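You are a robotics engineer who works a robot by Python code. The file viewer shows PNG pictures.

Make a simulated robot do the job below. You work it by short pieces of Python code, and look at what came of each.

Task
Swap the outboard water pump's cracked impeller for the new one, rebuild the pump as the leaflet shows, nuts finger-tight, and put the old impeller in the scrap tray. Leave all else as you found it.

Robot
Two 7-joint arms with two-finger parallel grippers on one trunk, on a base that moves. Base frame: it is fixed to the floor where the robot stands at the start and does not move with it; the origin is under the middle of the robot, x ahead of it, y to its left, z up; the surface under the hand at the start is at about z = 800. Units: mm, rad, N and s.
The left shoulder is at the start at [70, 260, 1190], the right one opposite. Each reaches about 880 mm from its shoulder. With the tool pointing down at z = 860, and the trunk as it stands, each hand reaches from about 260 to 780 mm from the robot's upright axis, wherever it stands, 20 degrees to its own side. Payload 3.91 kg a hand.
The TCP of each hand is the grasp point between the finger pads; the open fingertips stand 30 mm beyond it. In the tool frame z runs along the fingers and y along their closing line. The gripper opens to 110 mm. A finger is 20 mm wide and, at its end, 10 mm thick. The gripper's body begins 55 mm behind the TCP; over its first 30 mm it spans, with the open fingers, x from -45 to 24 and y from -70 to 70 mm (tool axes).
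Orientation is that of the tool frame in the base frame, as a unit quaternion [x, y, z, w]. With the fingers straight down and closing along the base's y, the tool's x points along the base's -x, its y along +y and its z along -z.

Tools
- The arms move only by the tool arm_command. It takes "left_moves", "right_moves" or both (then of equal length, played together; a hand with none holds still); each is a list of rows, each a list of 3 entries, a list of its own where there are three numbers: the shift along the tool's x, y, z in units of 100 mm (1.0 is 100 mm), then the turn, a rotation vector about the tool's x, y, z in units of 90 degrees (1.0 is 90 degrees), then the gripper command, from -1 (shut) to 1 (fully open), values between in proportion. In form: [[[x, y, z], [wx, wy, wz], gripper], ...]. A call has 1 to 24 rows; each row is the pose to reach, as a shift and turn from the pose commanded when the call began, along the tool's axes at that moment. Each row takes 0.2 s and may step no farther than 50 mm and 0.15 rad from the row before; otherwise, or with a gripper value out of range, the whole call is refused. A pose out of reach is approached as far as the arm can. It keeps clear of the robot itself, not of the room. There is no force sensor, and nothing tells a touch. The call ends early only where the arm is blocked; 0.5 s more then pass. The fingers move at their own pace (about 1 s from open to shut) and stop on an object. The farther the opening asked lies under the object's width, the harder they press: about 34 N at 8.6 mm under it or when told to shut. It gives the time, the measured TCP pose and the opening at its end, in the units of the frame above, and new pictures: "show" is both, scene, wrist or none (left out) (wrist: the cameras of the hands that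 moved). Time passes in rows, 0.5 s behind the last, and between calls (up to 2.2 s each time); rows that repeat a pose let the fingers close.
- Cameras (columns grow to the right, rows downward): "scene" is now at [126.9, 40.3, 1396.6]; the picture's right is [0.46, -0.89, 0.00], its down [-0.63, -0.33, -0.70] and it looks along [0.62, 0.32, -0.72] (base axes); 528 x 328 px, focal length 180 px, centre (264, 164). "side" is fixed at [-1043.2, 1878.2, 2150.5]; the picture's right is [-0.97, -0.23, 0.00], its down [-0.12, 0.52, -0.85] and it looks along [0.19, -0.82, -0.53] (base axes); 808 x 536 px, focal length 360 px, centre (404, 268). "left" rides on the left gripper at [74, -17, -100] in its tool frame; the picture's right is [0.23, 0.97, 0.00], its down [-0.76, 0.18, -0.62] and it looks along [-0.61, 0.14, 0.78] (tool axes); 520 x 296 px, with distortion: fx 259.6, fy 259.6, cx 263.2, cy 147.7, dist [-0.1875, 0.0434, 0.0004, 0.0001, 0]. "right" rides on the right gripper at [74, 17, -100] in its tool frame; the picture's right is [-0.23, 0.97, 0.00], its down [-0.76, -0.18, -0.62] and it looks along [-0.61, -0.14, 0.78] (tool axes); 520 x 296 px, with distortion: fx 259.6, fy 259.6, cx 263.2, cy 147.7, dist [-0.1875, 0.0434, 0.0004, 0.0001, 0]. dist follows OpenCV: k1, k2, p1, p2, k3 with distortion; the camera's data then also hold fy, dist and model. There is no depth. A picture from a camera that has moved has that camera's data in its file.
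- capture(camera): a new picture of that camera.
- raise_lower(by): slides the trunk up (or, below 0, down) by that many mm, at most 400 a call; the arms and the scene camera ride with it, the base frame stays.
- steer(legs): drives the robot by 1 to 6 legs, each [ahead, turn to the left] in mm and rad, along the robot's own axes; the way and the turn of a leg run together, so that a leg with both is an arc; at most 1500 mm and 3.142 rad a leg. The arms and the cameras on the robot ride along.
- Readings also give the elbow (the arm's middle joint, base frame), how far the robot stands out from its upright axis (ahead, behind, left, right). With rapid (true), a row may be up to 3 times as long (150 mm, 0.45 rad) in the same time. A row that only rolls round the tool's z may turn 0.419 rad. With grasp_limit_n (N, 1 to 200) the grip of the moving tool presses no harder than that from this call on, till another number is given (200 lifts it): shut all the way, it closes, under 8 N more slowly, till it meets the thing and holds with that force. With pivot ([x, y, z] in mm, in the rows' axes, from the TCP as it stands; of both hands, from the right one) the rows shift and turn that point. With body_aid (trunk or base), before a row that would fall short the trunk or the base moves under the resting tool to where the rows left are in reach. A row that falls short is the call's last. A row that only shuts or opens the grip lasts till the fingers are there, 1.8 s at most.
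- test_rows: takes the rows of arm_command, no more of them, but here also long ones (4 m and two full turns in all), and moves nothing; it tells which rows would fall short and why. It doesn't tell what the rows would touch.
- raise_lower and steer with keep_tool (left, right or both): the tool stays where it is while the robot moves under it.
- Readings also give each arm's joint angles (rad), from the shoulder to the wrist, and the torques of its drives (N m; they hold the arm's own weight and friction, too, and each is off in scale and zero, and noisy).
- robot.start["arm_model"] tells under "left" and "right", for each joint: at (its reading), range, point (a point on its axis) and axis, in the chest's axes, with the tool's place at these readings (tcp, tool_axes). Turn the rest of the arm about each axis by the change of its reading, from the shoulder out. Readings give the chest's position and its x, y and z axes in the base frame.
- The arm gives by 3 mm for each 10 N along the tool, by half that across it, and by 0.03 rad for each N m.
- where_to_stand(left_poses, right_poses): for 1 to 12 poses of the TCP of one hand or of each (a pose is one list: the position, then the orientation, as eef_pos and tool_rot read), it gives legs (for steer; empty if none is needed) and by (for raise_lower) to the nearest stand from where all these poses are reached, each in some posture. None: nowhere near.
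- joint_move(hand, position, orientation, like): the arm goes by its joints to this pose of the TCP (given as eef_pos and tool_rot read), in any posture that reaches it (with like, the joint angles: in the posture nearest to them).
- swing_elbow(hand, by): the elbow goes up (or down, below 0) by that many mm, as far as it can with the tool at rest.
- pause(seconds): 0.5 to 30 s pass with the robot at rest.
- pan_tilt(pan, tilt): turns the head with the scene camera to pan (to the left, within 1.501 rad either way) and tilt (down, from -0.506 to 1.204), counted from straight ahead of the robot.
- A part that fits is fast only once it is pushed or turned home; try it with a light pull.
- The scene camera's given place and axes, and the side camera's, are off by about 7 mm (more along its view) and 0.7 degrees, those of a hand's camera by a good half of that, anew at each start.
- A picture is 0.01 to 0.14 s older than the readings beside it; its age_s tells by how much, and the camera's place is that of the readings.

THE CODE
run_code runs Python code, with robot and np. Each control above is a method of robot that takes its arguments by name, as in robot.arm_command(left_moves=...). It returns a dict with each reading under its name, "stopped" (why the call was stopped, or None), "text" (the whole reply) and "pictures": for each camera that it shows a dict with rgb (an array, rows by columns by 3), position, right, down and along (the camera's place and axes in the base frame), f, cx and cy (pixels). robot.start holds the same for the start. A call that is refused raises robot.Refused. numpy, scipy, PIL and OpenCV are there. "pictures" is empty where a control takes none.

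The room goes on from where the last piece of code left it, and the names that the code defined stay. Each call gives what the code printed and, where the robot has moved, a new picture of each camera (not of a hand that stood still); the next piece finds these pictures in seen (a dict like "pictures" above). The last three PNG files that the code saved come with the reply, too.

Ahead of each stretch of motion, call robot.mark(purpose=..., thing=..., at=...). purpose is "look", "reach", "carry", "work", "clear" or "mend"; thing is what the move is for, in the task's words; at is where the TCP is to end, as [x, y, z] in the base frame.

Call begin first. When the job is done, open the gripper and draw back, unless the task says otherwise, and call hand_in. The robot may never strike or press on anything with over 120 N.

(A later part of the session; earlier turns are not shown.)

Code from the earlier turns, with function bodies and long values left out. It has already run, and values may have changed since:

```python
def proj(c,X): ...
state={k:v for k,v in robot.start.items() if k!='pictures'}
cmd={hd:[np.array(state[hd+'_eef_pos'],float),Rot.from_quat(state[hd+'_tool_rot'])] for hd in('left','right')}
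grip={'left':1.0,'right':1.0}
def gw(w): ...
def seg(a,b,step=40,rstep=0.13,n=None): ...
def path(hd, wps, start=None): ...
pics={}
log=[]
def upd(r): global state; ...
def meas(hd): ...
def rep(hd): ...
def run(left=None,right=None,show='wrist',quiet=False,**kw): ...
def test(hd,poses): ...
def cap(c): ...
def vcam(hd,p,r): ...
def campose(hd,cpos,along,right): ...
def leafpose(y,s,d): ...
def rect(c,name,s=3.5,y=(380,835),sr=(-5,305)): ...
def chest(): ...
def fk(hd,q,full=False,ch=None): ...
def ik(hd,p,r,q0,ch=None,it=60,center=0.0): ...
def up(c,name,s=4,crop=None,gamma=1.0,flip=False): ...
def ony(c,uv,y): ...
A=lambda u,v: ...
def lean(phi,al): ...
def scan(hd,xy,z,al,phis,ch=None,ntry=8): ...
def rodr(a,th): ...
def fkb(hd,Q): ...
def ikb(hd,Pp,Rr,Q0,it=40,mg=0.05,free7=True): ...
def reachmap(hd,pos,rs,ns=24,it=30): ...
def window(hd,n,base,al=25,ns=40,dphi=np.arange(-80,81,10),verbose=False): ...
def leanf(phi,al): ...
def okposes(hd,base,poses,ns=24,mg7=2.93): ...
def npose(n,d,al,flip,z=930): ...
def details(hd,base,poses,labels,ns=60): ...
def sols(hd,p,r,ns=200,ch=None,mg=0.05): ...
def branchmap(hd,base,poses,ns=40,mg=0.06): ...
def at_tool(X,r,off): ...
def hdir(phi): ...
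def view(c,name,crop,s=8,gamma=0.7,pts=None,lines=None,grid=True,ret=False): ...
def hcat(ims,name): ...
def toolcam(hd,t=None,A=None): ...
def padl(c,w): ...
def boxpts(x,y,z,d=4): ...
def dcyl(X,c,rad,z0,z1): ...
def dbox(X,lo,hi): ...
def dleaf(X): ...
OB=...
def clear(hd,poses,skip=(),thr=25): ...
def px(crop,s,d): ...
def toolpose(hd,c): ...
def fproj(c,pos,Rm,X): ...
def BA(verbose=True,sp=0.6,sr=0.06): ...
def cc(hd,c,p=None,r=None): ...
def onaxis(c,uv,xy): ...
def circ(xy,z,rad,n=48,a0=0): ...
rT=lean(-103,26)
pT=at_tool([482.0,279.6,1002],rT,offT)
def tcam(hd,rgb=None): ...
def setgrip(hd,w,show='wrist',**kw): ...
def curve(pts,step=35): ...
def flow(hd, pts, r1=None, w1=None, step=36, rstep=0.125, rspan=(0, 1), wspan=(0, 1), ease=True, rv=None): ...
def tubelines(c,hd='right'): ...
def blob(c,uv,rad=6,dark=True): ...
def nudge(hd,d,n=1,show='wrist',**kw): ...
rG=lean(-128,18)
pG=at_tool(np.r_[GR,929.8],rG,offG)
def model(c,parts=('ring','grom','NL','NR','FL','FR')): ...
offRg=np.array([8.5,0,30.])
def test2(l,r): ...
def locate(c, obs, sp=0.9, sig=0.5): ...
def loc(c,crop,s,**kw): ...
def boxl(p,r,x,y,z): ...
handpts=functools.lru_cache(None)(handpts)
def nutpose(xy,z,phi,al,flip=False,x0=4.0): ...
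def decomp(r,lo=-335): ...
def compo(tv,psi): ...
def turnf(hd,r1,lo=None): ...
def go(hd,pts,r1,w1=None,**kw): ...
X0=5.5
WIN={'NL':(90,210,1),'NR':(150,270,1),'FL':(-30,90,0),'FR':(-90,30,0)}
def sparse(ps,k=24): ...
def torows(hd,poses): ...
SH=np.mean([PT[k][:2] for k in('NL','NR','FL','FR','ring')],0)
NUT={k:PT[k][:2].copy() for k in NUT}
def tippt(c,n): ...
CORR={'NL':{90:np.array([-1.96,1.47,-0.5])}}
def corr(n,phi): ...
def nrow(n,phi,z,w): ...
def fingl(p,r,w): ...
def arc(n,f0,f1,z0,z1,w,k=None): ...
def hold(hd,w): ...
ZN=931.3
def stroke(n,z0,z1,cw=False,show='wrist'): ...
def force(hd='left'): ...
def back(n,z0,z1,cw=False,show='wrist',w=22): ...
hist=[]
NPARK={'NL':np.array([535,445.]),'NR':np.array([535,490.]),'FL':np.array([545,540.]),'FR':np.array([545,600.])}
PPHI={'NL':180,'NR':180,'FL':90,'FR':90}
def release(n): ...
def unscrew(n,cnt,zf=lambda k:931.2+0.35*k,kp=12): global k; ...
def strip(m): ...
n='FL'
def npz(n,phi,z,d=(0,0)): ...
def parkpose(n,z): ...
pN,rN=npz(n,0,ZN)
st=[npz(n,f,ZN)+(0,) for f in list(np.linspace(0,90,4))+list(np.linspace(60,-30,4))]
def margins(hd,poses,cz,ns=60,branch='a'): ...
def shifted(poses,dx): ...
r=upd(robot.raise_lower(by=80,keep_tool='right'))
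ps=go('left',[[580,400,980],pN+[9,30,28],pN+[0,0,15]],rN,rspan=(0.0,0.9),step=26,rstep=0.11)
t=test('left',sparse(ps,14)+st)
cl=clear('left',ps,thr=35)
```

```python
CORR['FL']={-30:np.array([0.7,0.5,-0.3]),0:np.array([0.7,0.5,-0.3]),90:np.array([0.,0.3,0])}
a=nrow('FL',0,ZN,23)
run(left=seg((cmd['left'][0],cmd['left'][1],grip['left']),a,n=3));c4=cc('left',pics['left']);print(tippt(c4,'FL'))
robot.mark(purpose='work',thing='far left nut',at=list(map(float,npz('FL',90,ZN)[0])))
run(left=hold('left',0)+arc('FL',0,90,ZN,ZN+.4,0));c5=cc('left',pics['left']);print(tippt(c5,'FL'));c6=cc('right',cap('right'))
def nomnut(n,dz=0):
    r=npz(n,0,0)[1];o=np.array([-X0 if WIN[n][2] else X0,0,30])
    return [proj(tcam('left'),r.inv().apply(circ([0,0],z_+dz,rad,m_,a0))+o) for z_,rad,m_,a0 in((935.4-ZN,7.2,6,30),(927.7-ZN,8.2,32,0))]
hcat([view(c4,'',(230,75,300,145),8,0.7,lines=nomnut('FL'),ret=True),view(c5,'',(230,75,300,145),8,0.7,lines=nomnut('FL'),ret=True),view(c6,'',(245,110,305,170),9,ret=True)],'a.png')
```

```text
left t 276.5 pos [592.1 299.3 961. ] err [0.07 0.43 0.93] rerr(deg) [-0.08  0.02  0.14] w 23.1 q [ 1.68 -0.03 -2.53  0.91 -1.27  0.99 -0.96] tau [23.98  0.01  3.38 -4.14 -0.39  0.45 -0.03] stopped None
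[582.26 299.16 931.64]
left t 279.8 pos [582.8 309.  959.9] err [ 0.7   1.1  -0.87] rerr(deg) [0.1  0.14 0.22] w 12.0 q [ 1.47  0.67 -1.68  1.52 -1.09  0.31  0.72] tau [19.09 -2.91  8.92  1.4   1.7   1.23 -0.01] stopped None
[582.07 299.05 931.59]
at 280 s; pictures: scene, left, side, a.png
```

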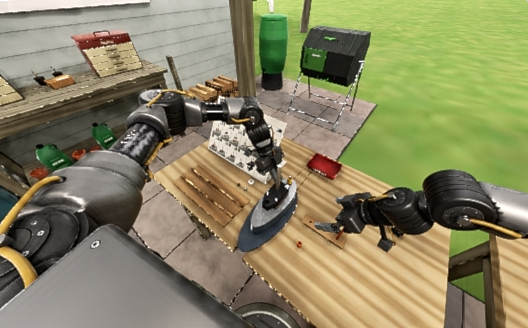

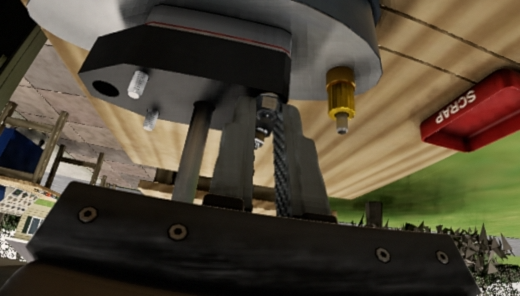

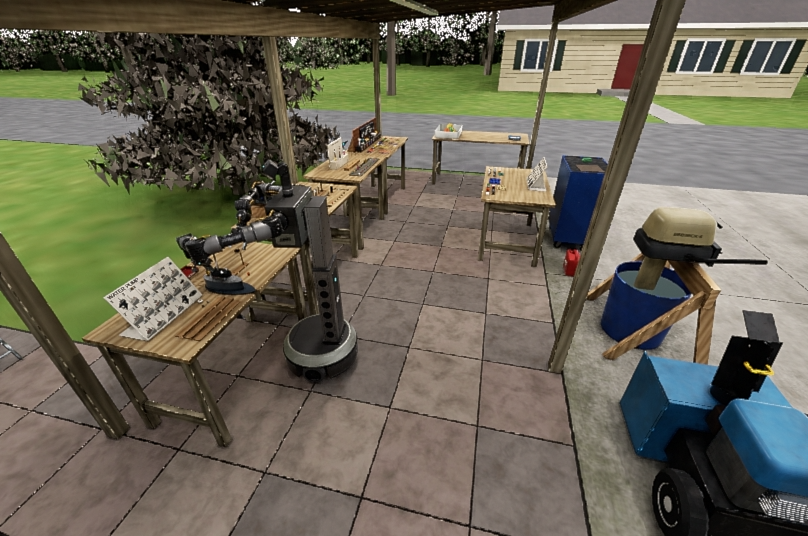

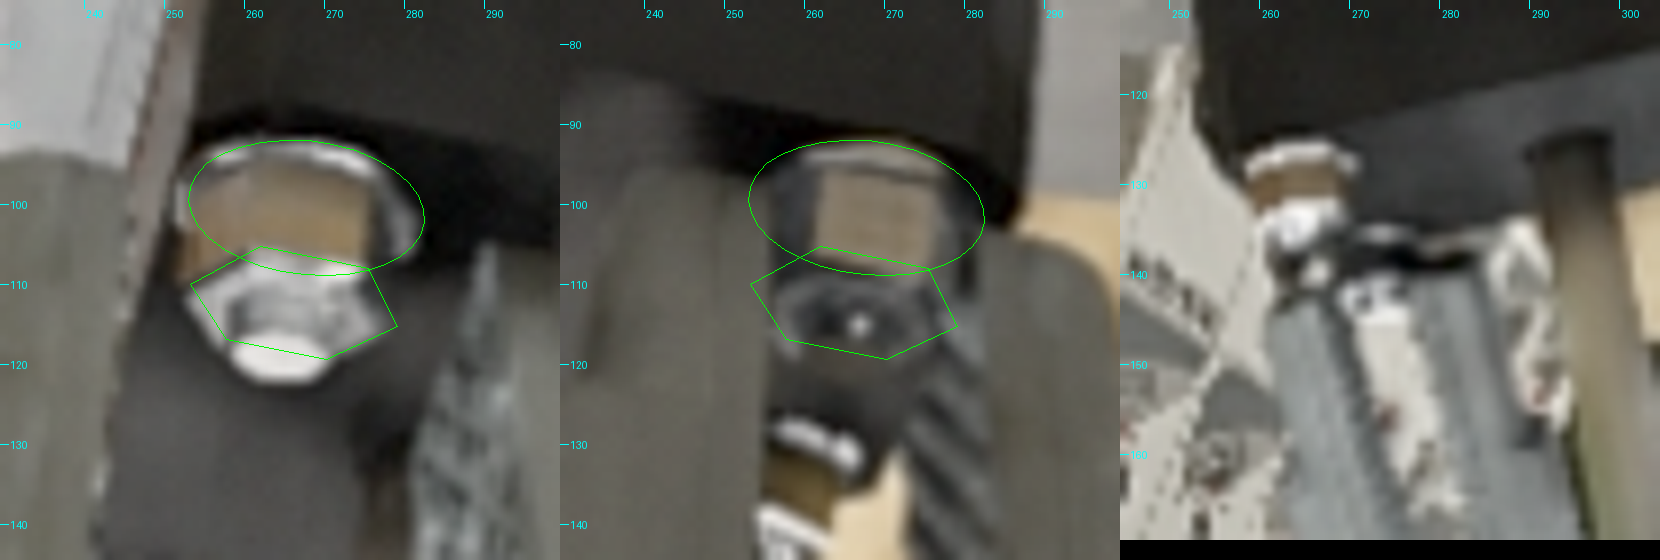

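```python
CORR['FL']={-30:np.array([0.5,0.1,-0.3]),0:np.array([0.5,0.1,-0.3]),90:np.array([0.,0.3,0])}
t=test('left',arc('FL',90,-30,ZN,ZN,22)+arc('FL',-30,90,ZN,ZN,22,7));print(t)
k=1
def strip(m,n=None):
    hcat([view(o,'',(240,80,295,135),5,0.6,lines=nomnut(n) if n else None,ret=True) for o in[h_[0] for h_ in hist[-m:]]],'b.png')
if 'short' not in t:
    print(unscrew('FL',2));strip(2,'FL');print([tippt(h_[0],'FL') for h_ in hist[-2:]],[l['left_joint angles'] for l in log[-4:]])
```

```text
every row is in reach
2 z 931.6 dz 0.2 xy [0.23 1.56] w 12.2 [18.85 -3.98  8.67  1.89  2.01  1.31 -0.04]
3 z 931.9 dz 0.8 xy [-0.15  1.88] w 12.4 [20.58 -2.04  9.17  0.74  1.53  1.28  0.03]
None
[array([581.95, 296.75, 931.43]), array([580.91, 296.58, 931.28])] [[1.737, -0.117, -2.58, 1.045, -1.244, 0.833, -1.293], [1.466, 0.665, -1.679, 1.517, -1.086, 0.302, 0.716], [1.724, -0.117, -2.576, 1.033, -1.251, 0.827, -1.3], [1.454, 0.667, -1.656, 1.511, -1.103, 0.295, 0.702]]
at 295 s; pictures: scene, side, b.png
```

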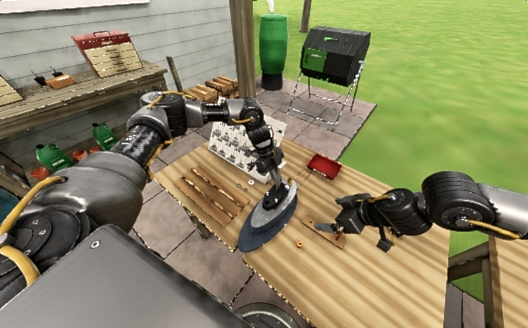

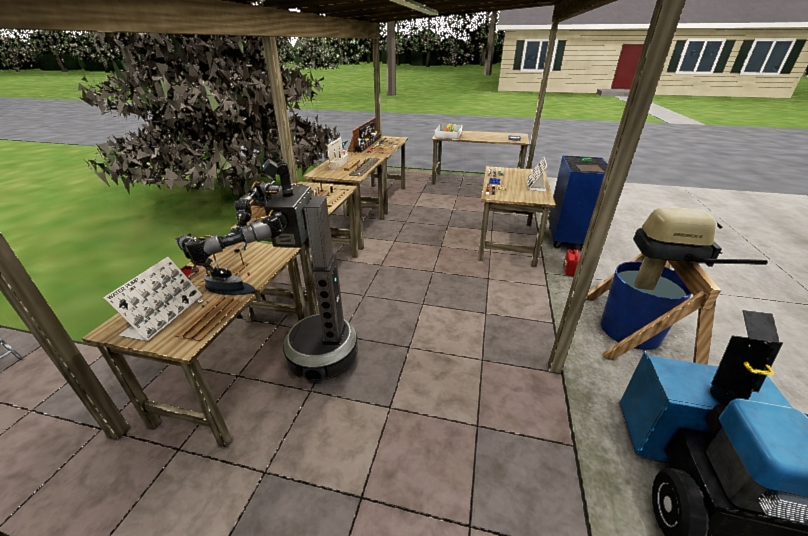

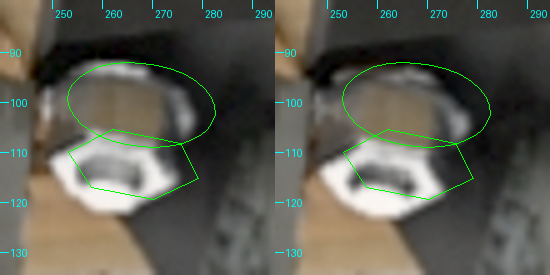

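```python
CORR['FL']={-30:np.array([1.3,1.7,-0.2]),0:np.array([0.7,0.7,-0.3]),90:np.array([0.,0.,0])}
print(unscrew('FL',4));strip(4,'FL')
```

```text
4 z 932.2 dz -0.2 xy [-0.68  2.14] w 12.2 [21.28 -3.64 10.28  1.41  2.3   1.72  0.  ]
5 z 932.6 dz -0.2 xy [-0.03  1.99] w 12.1 [21.63 -3.67 11.08  1.1   2.53  1.8  -0.03]
6 z 933.0 dz -0.3 xy [-0.46  1.33] w 12.3 [20.84 -1.98  9.69  0.53  2.    1.17 -0.1 ]
7 z 933.3 dz -0.3 xy [-0.9   0.76] w 12.0 [21.15 -3.43  9.16  0.67  2.05  1.09 -0.03]
None
at 326 s; pictures: scene, side, b.png
```

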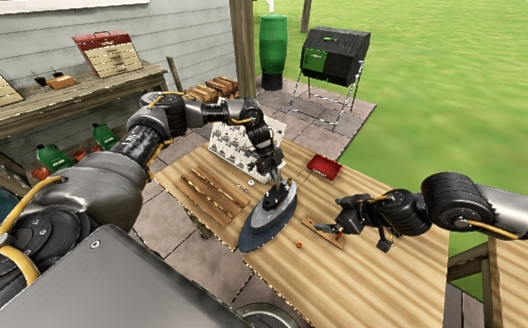

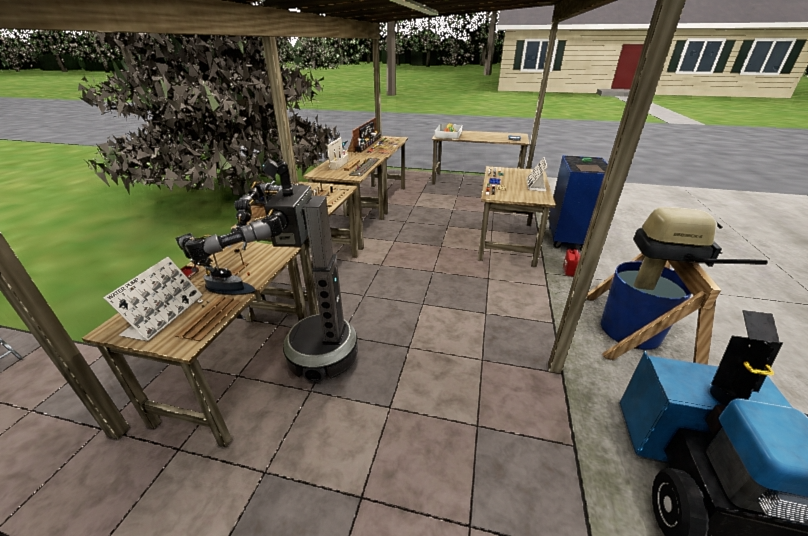

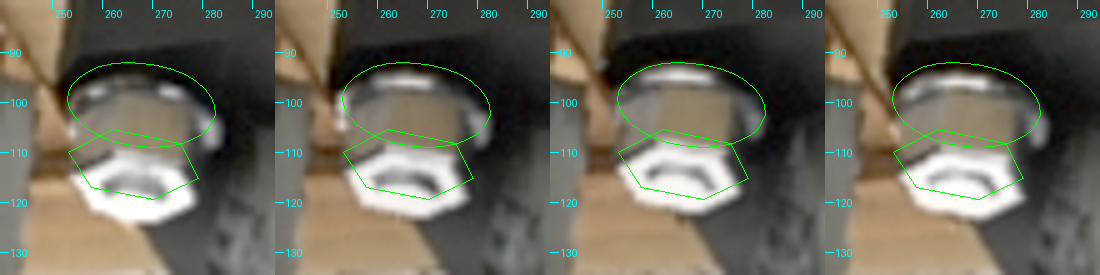

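```python
CORR['FL']={-30:np.array([0.1,2.2,0.]),0:np.array([0.3,0.9,-0.2]),90:np.array([0.,0.3,0])}
print(unscrew('FL',8));strip(6,'FL')
```

```text
8 z 933.7 dz -0.1 xy [0.31 2.69] w 12.0 [20.9  -2.96  9.83  1.15  1.7   1.37 -0.03]
9 z 934.0 dz -0.3 xy [-0.62  1.11] w 12.1 [20.5  -2.58  9.95  0.5   2.35  1.08 -0.07]
10 z 934.4 dz -0.2 xy [-0.08  0.79] w 12.0 [19.62 -2.1   9.49  0.37  1.96  0.87 -0.03]
11 z 934.7 dz -0.2 xy [-0.21  0.9 ] w 11.9 [19.73 -2.09  9.22  1.54  1.66  1.41 -0.02]
12 z 935.1 dz -0.4 xy [0.02 2.22] w 12.2 [19.78 -4.33 10.21  0.95  2.51  1.6   0.03]
13 z 935.4 dz 0.0 xy [0.19 1.46] w 12.0 [20.97 -2.28  9.79  0.54  1.92  1.33 -0.04]
free?
at 371 s; pictures: scene, left, side, b.png
```

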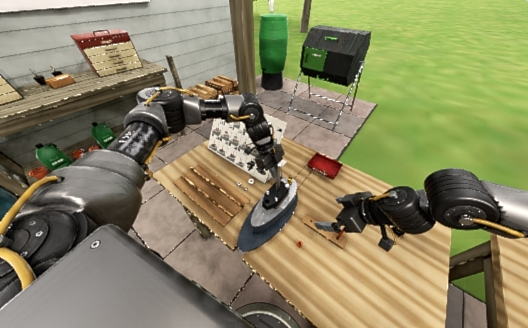

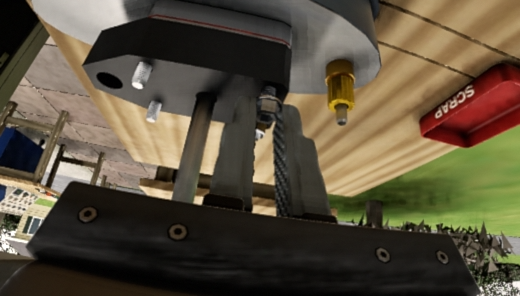

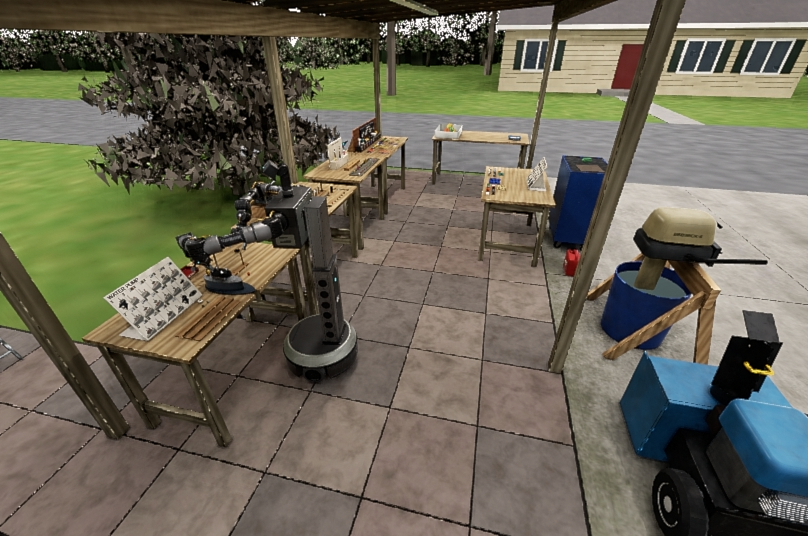

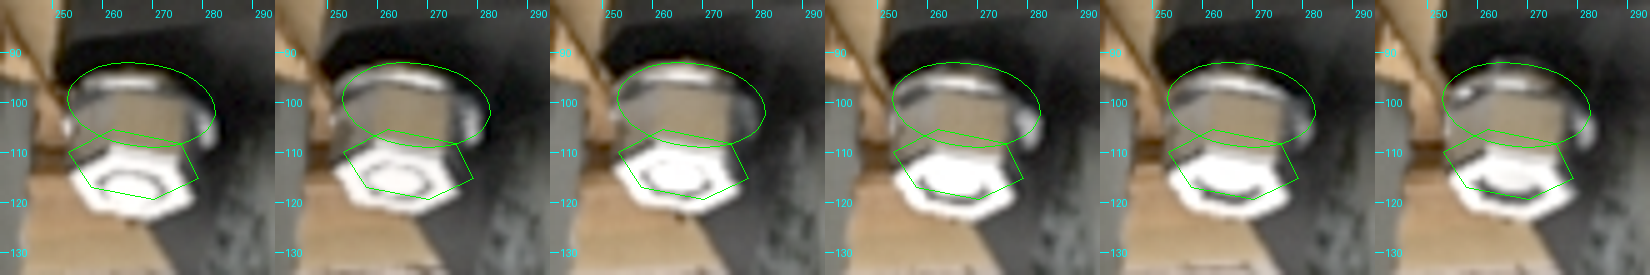

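```python
pp,rp=parkpose('FL',802.8)
robot.mark(purpose='carry',thing='far left nut',at=list(map(float,pp)))
cN1=nudge('left',[0,0.5,14],4);print(tippt(cN1,'FL'))
del OB['FL'];OB['sFL']=lambda X:dcyl(X,NUT['FL'],4,926,938.5)
p=cmd['left'][0]
ps=go('left',[p+[-5,70,5],pp+[0,0,70],pp+[0,0,3]],rp);ps+=[(pp,rp,-1)]
t=test('left',ps);print(len(ps),clear('left',ps,thr=20),t)
ok='short' not in t and 11<state['left_grip_width']<13 and tippt(cN1,'FL')[2]>950
if ok:
    run(left=ps);c1=cc('left',pics['left']);print(tippt(c1,'FL'))
    hcat([view(cN1,'',(230,65,300,145),9,0.6,lines=nomnut('FL'),ret=True),view(c1,'',(230,65,300,145),9,0.6,ret=True)],'a.png')
```

```text
left t 372.7 pos [582.9 306.9 981. ] err [ 0.8  -1.5  -1.07] rerr(deg) [-0.33 -0.06 -0.24] w 12.0 q [ 1.51  0.68 -1.66  1.54 -1.12  0.33  0.73] tau [21.25 -0.78  8.34 -0.47  0.83  0.63 -0.13] stopped None
[582.52 297.61 952.17]
12 {('fing', 'table'): (1.7, 11)} every row is in reach
left t 375.4 pos [547.3 550.1 832.2] err [2.3  0.87 0.33] rerr(deg) [-0.31 -0.04 -0.16] w 12.0 q [ 1.31  0.66 -2.02  0.65 -1.03  0.83 -0.06] tau [19.32  1.38  3.85 -2.25  0.23  0.6  -0.04] stopped None
[546.51 539.62 802.86]
at 375 s; pictures: scene, left, side, a.png
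```

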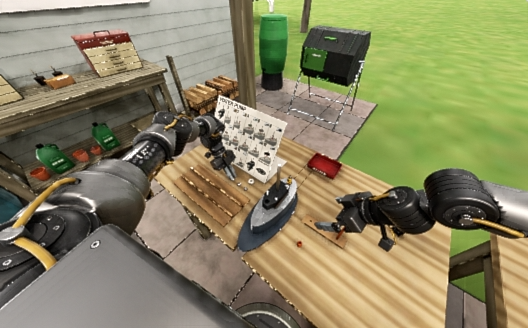

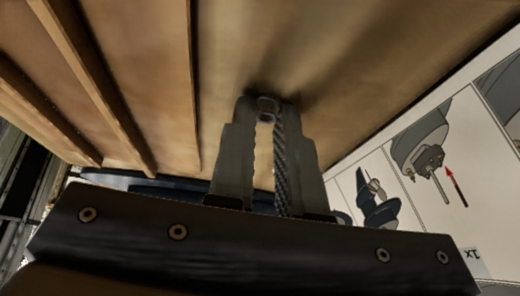

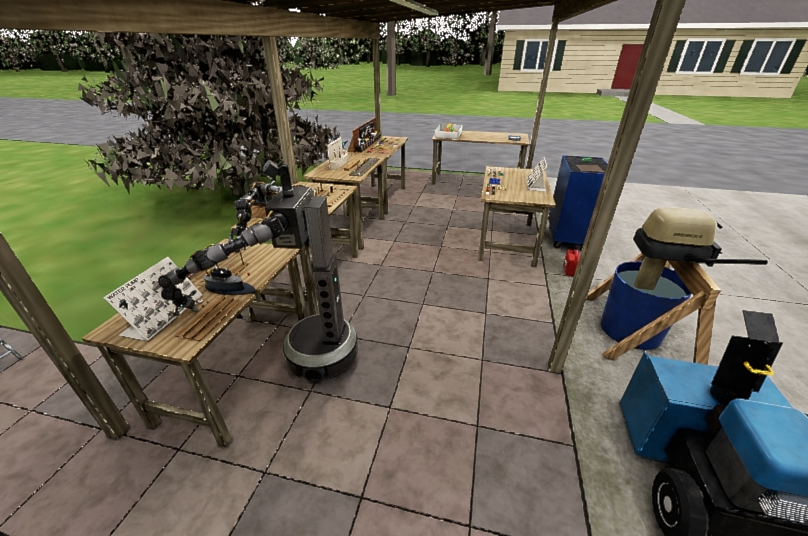

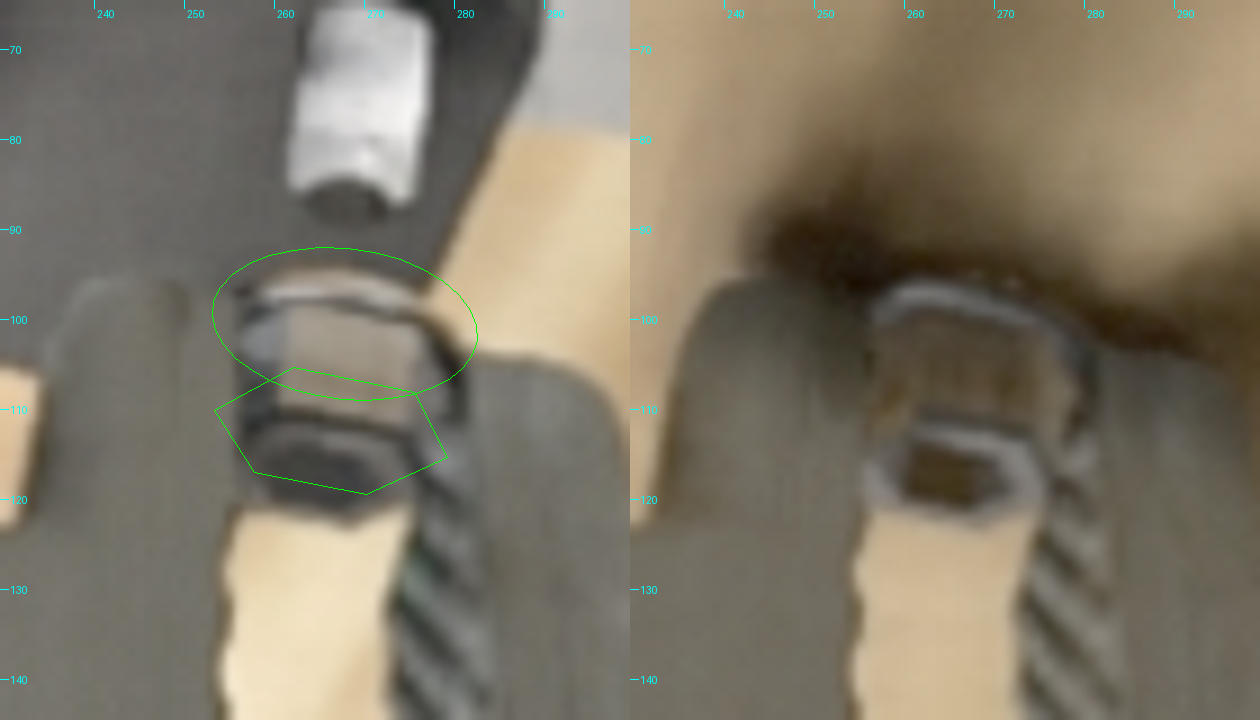

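```python
c2=release('FL')
NPARK['FR']=np.array([542,588.]);PPHI['FR']=140
n='FR';pN,rN=npz(n,-60,ZN);p=cmd['left'][0]
def chain(hd,segs):
    # several flows joined without a stop
    sv=(cmd[hd],grip[hd]);out=[]
    for pts,r1,kw in segs:
        kw=dict(kw);w1=kw.pop('w',None);q=go(hd,pts,r1,w1,**kw);out+=q;cmd[hd]=[q[-1][0],q[-1][1]];grip[hd]=q[-1][2]
    cmd[hd],grip[hd]=sv;return out
pm,rm=nutpose([588,315],962,25,28,0,X0)
ps=chain('left',[([p+[0,0,70],[570,420,985],pm],rm,dict(rspan=(0.2,1),ease=False,step=32)),([pN+[4,6,28],pN+[0,0,15]],rN,dict(rspan=(0,0.9),ease=False,step=14))])
st=[npz(n,f,ZN)+(0,) for f in list(np.linspace(-60,30,4))+list(np.linspace(0,-90,4))]
t=test('left',sparse(ps,16)+st);cl=clear('left',ps,thr=30);print(len(ps),cl,clear('left',[(a,b,gw(22)) for a,b,_ in st],thr=30),t)
view(c2,'a.png',(230,65,300,145),9,0.6,lines=nomnut('FL'))
```

```text
left t 376.1 pos [548.1 550.  831.6] err [ 3.1   0.77 -0.27] rerr(deg) [ 0.01 -0.04 -0.16] w 23.0 q [ 1.31  0.66 -2.02  0.65 -1.03  0.82 -0.06] tau [20.17  2.39  4.21 -2.61  0.24  0.69 -0.03] stopped None
22 {('fing', 'board'): (28.7, 0), ('fing', 'pFL'): (21.2, 0), ('fing', 'sFL'): (21.4, 15), ('fing', 'shaft'): (14.2, 20), ('body', 'shaft'): (13.3, 16), ('fing', 'FR'): (10.0, 21), ('fing', 'hous'): (18.2, 21)} {('fing', 'shaft'): (9.2, 3), ('fing', 'hous'): (3.2, 7), ('fing', 'shift'): (28.1, 0), ('fing', 'FR'): (3.2, 0), ('fing', 'sFL'): (10.0, 5), ('body', 'shaft'): (9.3, 7)} every row is in reach
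at 376 s; pictures: scene, left, side, a.png
```

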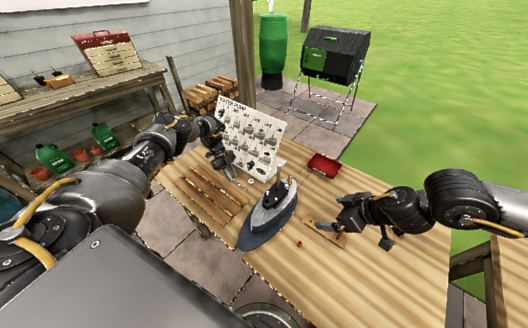

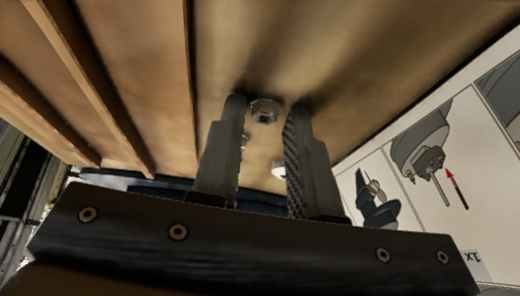

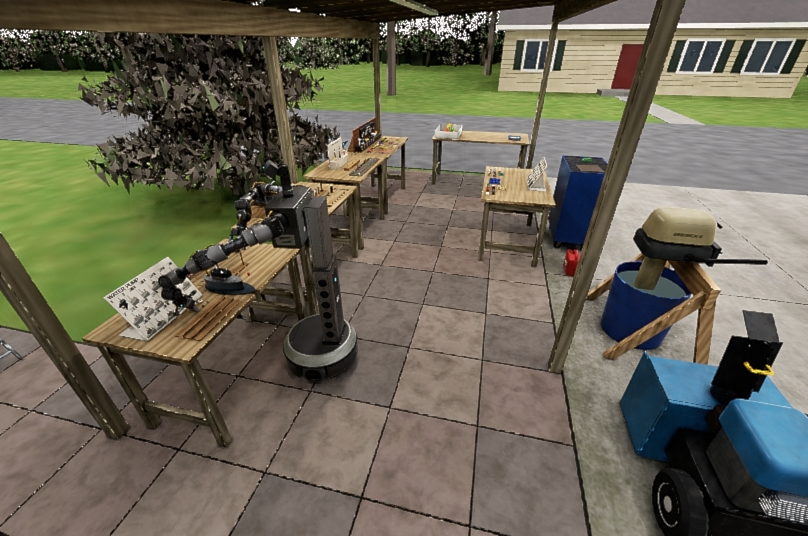

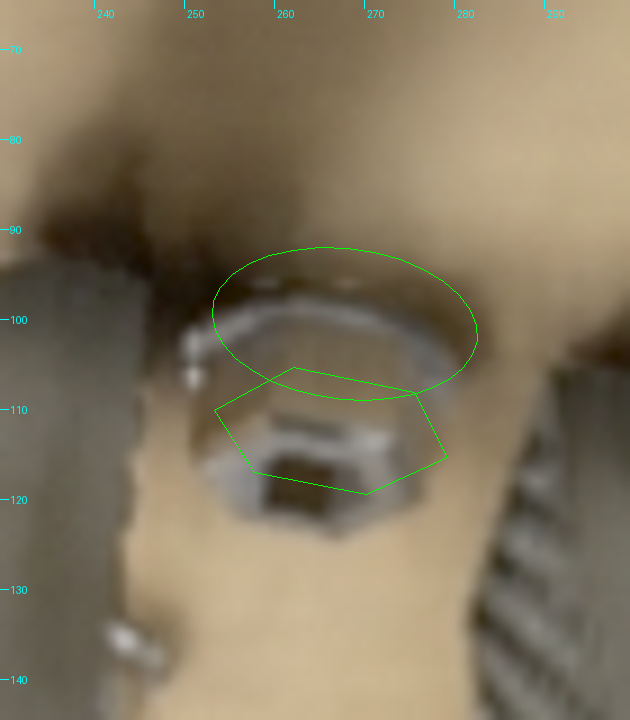

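```python
from scipy.spatial import cKDTree
def handgap(posesL):
    p,r=cmd['right'];T=cKDTree(r.apply(np.vstack(list(handpts('right',round((grip['right']+1)*55)).values())))+p)
    return min(T.query(r_.apply(np.vstack(list(handpts('left',22).values())))+p_)[0].min() for p_,r_,_ in posesL)
g_=handgap(st);print(g_)
if g_>20:
    robot.mark(purpose='reach',thing='far right nut',at=list(map(float,pN)))
    run(left=ps);c3=cc('left',pics['left']);print(tippt(c3,n),state['left_elbow'])
    view(c3,'a.png',(170,40,350,170),8,lines=model(c3,('FR',))+[proj(c3,circ(NUT[m_],938.5,3)) for m_ in('NL','NR','FL')])
```

```text
27.893810142101284
left t 381.0 pos [586.7 249.9 973.7] err [ 0.68 -1.16 -1.67] rerr(deg) [-0.09  0.16 -0.22] w 23.0 q [ 1.83 -0.2  -2.51  1.27 -1.22  0.61 -1.51] tau [21.67  1.8   3.39 -4.01 -0.84  0.37 -0.03] stopped None
[582.28 257.55 944.69] [468.7, 244.8, 1347.6]
at 381 s; pictures: scene, left, side, a.png
```

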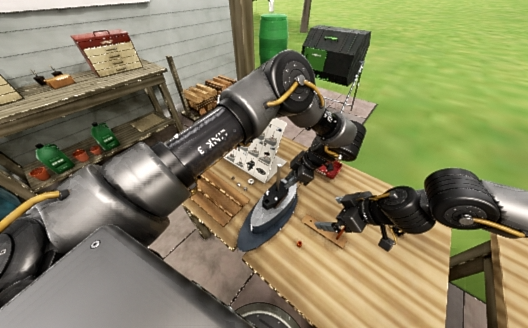

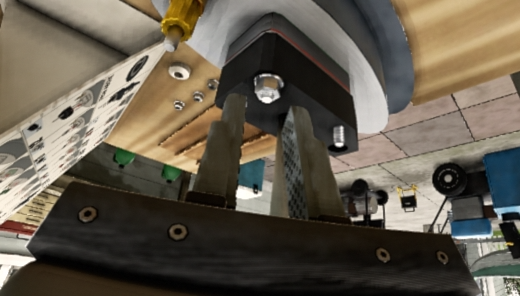

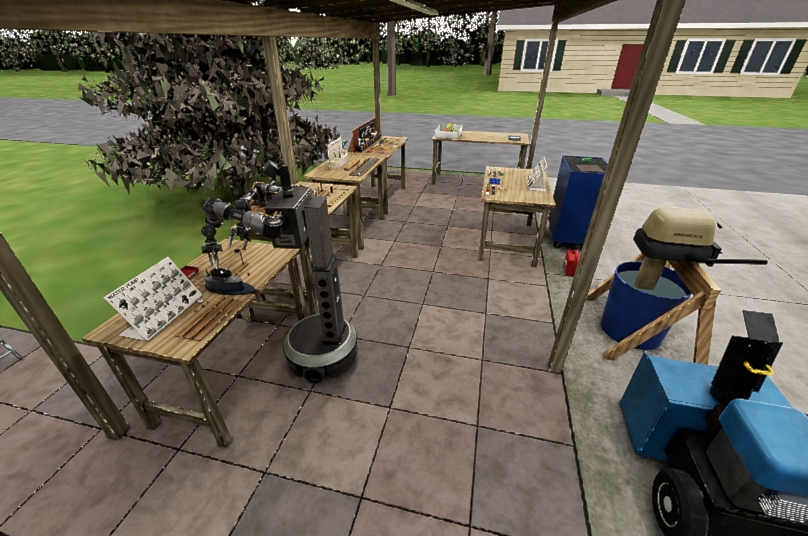

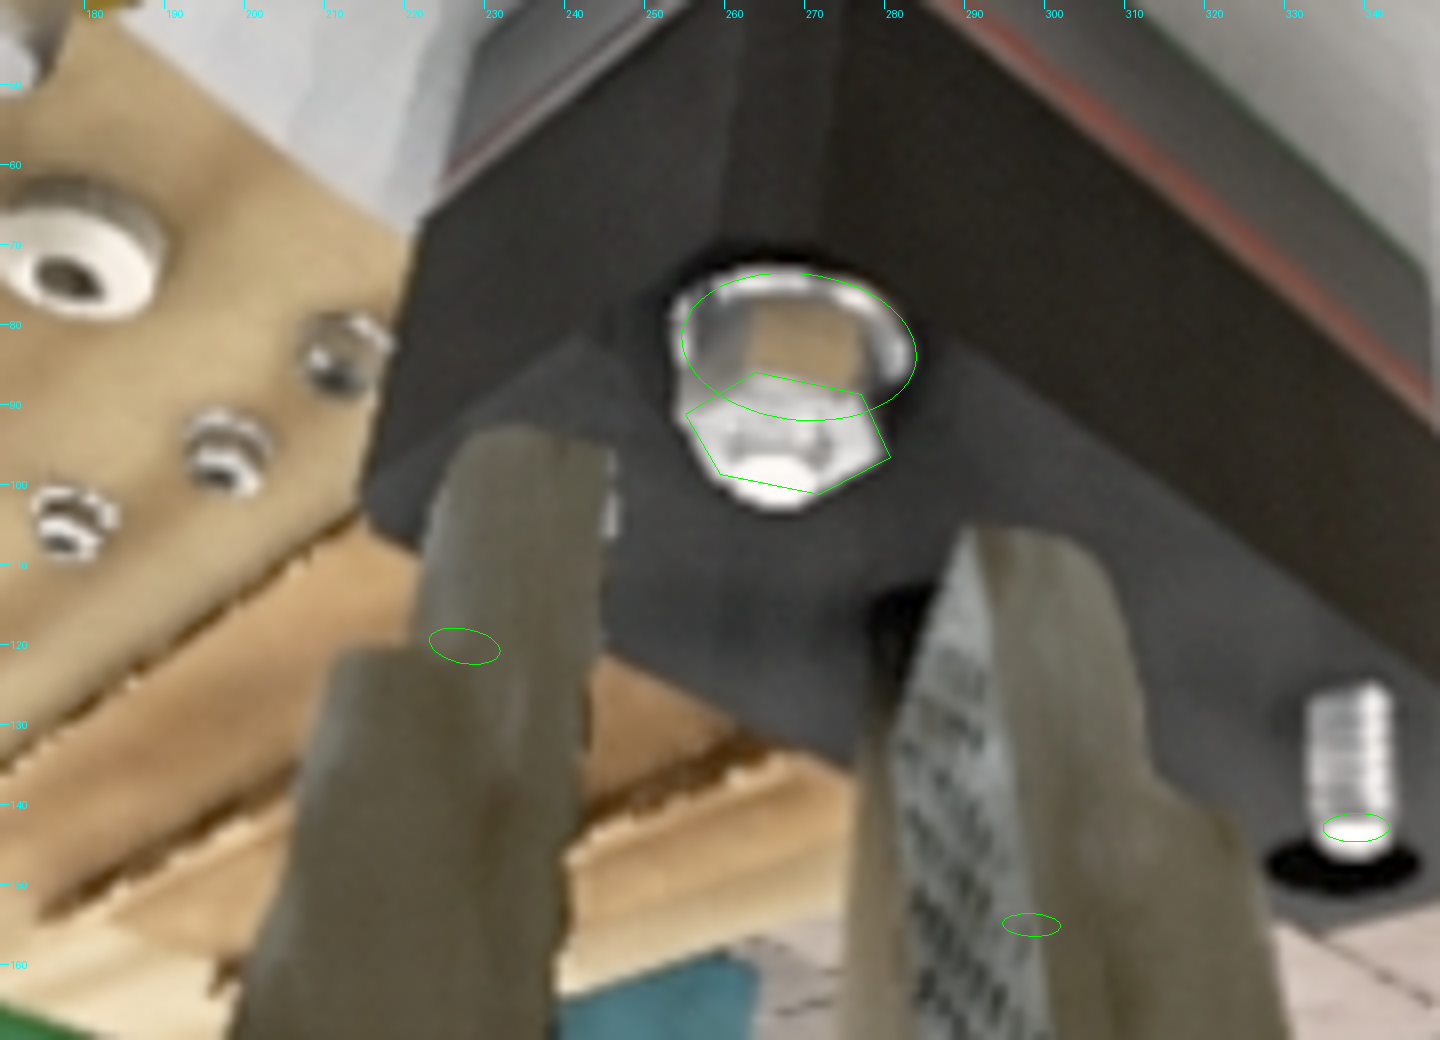

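```python
CORR['FR']={-90:np.array([-0.4,1.2,0.8]),-60:np.array([-0.4,1.2,0.8]),30:np.array([0.,0.3,0])}
a=nrow('FR',-60,ZN,23)
run(left=seg((cmd['left'][0],cmd['left'][1],grip['left']),a,n=3));c4=cc('left',pics['left']);print(tippt(c4,'FR'))
robot.mark(purpose='work',thing='far right nut',at=list(map(float,npz('FR',30,ZN)[0])))
run(left=hold('left',0)+arc('FR',-60,30,ZN,ZN+.4,0));c5=cc('left',pics['left']);print(tippt(c5,'FR'))
hcat([view(c4,'',(230,75,300,145),8,0.7,lines=nomnut('FR'),ret=True),view(c5,'',(230,75,300,145),8,0.7,lines=nomnut('FR'),ret=True)],'a.png')
k=1;t=test('left',arc('FR',30,-90,ZN,ZN,22));print(t)
if 'short' not in t and 11<state['left_grip_width']<13:
    print(unscrew('FR',2,lambda k:931.2+0.41*k));strip(2,'FR');print([tippt(h_[0],'FR') for h_ in hist[-2:]])
```

```text
left t 382.0 pos [586.6 249.5 959.9] err [ 0.98 -2.76 -1.27] rerr(deg) [-0.13 -0.01  0.07] w 23.0 q [ 1.79 -0.18 -2.46  1.24 -1.26  0.56 -1.54] tau [21.9   0.45  3.11 -3.96 -0.67  0.21 -0.02] stopped None
[581.08 257.57 930.31]
left t 385.2 pos [590.4 264.2 960.8] err [1.   0.23 0.03] rerr(deg) [ 0.16  0.09 -0.05] w 12.0 q [ 1.66  0.15 -2.18  1.05 -1.27  0.83 -0.37] tau [22.92 -1.71  5.39 -2.29  0.08  0.8  -0.02] stopped None
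[581.57 259.2  931.64]
every row is in reach
2 z 931.6 dz 0.2 xy [ 0.94 -0.28] w 12.2 [22.29 -2.9   6.22 -1.54  0.43  1.04  0.01]
3 z 932.0 dz 0.1 xy [0.65 0.46] w 11.9 [22.52 -3.22  6.44 -2.41  0.9   1.22 -0.05]
None
[array([581.19, 258.32, 932.05]), array([581.65, 258.46, 931.92])]
at 401 s; pictures: scene, left, side, a.png, b.png
```

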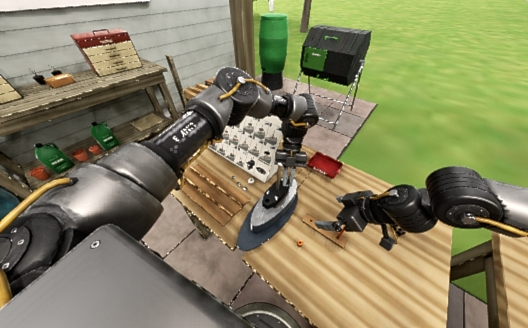

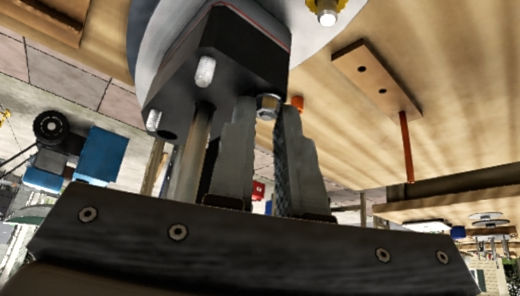

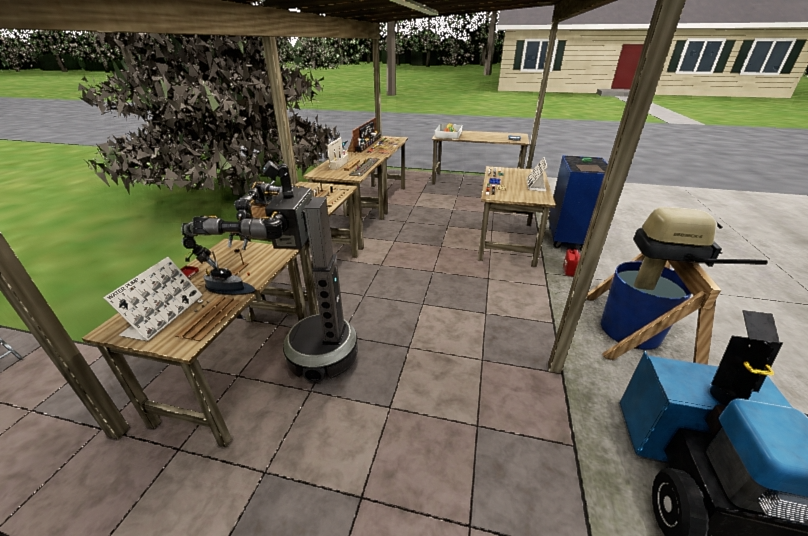

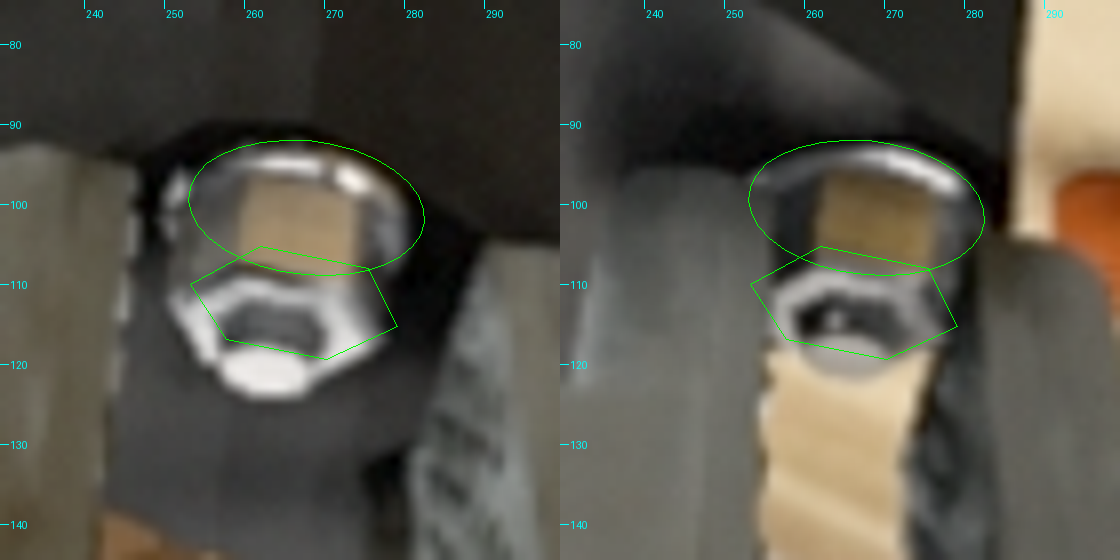

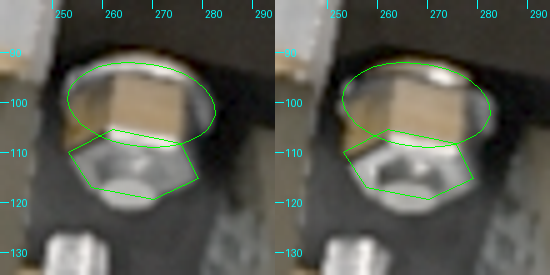

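```python
print(unscrew('FR',12,lambda k:931.2+0.41*k));strip(7,'FR')
```

```text
4 z 932.4 dz 0.8 xy [1.65 0.08] w 12.2 [21.43 -2.31  5.92 -2.27  0.27  1.06  0.03]
5 z 932.8 dz 0.7 xy [1.15 0.19] w 12.2 [21.28 -2.43  5.65 -1.47  0.    1.22  0.03]
6 z 933.2 dz 0.0 xy [0.48 0.39] w 12.0 [21.78 -3.08  6.52 -2.11  0.77  1.17 -0.09]
7 z 933.7 dz 2.1 xy [1.02 0.96] w 12.3 [24.16 -3.67  6.8  -2.25  0.24  1.76 -0.12]
8 z 934.1 dz 0.3 xy [ 0.25 -0.3 ] w 12.0 [22.3  -2.87  6.19 -1.71 -0.06  1.69 -0.07]
9 z 934.5 dz -0.6 xy [ 0.24 -0.7 ] w 12.2 [22.96 -2.03  5.62 -2.34 -0.03  0.99 -0.1 ]
10 z 934.9 dz 0.3 xy [ 0.92 -0.26] w 11.9 [23.24 -2.92  6.89 -2.18  0.64  1.36 -0.09]
11 z 935.3 dz -0.0 xy [1.03 0.25] w 12.2 [22.63 -3.61  6.88 -1.38  0.38  1.64 -0.05]
12 z 935.7 dz 0.3 xy [ 1.   -0.49] w 12.0 [22.78 -1.63  6.05 -2.75  0.79  0.78 -0.06]
13 z 936.1 dz 0.5 xy [-0.15 -1.23] w 12.2 [23.37 -2.61  6.7  -2.14  0.44  1.43 -0.14]
free?
at 477 s; pictures: scene, left, side, b.png
```

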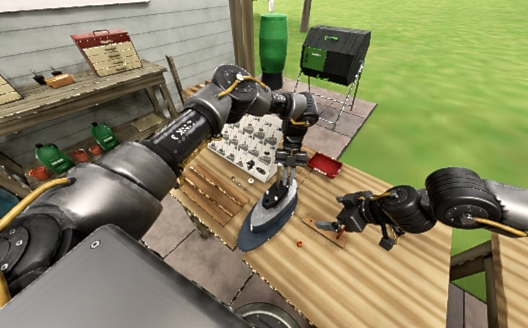

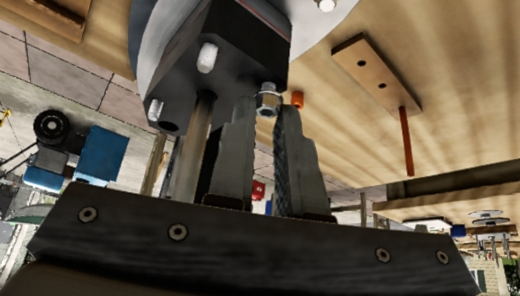

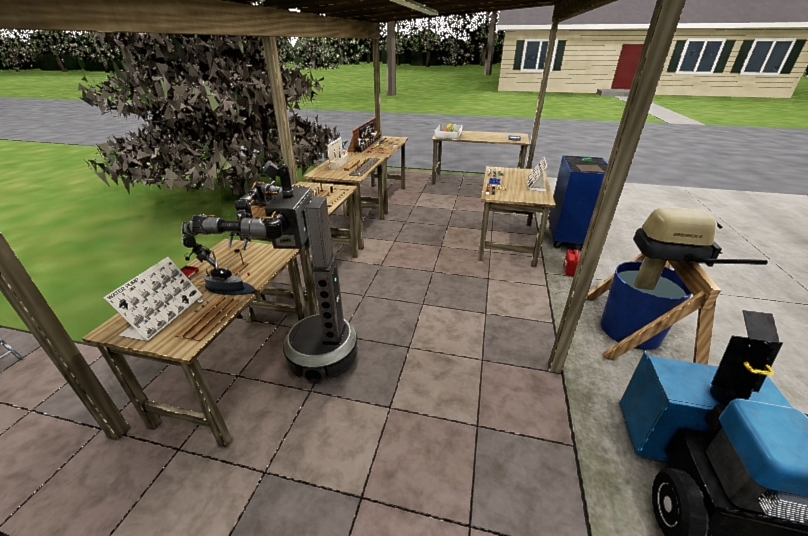

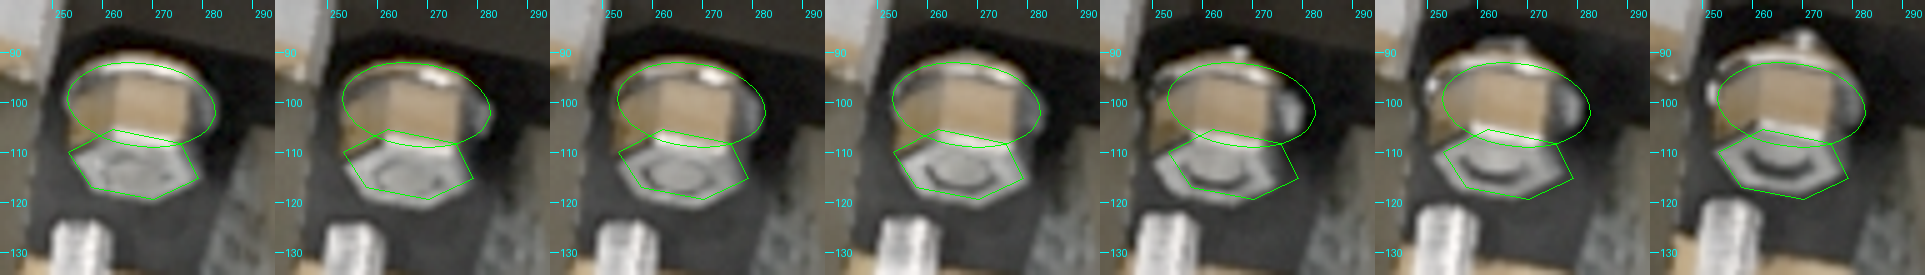

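```python
pp,rp=parkpose('FR',804.8)
robot.mark(purpose='carry',thing='far right nut',at=list(map(float,pp)))
cN1=nudge('left',[0,0,14],4);print(tippt(cN1,'FR'))
del OB['FR'];OB['sFR']=lambda X:dcyl(X,NUT['FR'],4,926,939.5)
p=cmd['left'][0]
pm,rm=nutpose([590,320],964,50,27,0,X0)
ps=chain('left',[([p+[5,15,8],pm],rm,dict(rspan=(0.3,1),ease=False,step=18)),([[565,430,975],pp+[0,0,70],pp+[0,0,3]],rp,dict(rspan=(0.1,0.85),ease=False,step=30))]);ps+=[(pp,rp,-1)]
t=test('left',sparse(ps));cl=clear('left',ps,thr=25);print(len(ps),cl,t)
ok='short' not in t and 11<state['left_grip_width']<13 and tippt(cN1,'FR')[2]>950 and cl.get(('body','shaft'),(99,))[0]>11
if ok:
    ps=ps[:-2]+seg(ps[-3],ps[-1],step=9)
    run(left=ps);c1=cc('left',pics['left']);print(tippt(c1,'FR'))
    hcat([view(cN1,'',(230,65,300,145),9,0.6,lines=nomnut('FL'),ret=True),view(c1,'',(230,65,300,145),9,0.6,ret=True)],'a.png')
```

```text
left t 478.2 pos [590.  261.6 983.4] err [ 0.6  -2.37  0.61] rerr(deg) [ 0.02  0.05 -0.13] w 12.2 q [ 1.71  0.16 -2.19  1.09 -1.26  0.85 -0.35] tau [23.68 -0.33  5.63 -2.9  -0.11  0.64 -0.02] stopped None
[580.92 256.69 954.34]
19 {('fing', 'shaft'): (16.5, 0), ('fing', 'sFL'): (21.7, 1), ('fing', 'sFR'): (21.3, 0), ('body', 'shaft'): (20.8, 0), ('fing', 'table'): (3.7, 18), ('fing', 'board'): (21.4, 18), ('fing', 'pFL'): (22.7, 18)} every row is in reach
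left t 482.8 pos [535.4 591.6 835.5] err [ 0.47 -2.33  1.63] rerr(deg) [0.1  0.01 0.01] w 12.2 q [ 1.19  1.05 -1.74  1.21 -0.65  0.3   0.93] tau [15.27  5.38  7.   -1.1   1.07  0.44 -0.1 ] stopped None
[542.06 585.38 806.41]
at 483 s; pictures: scene, left, side, a.png
```

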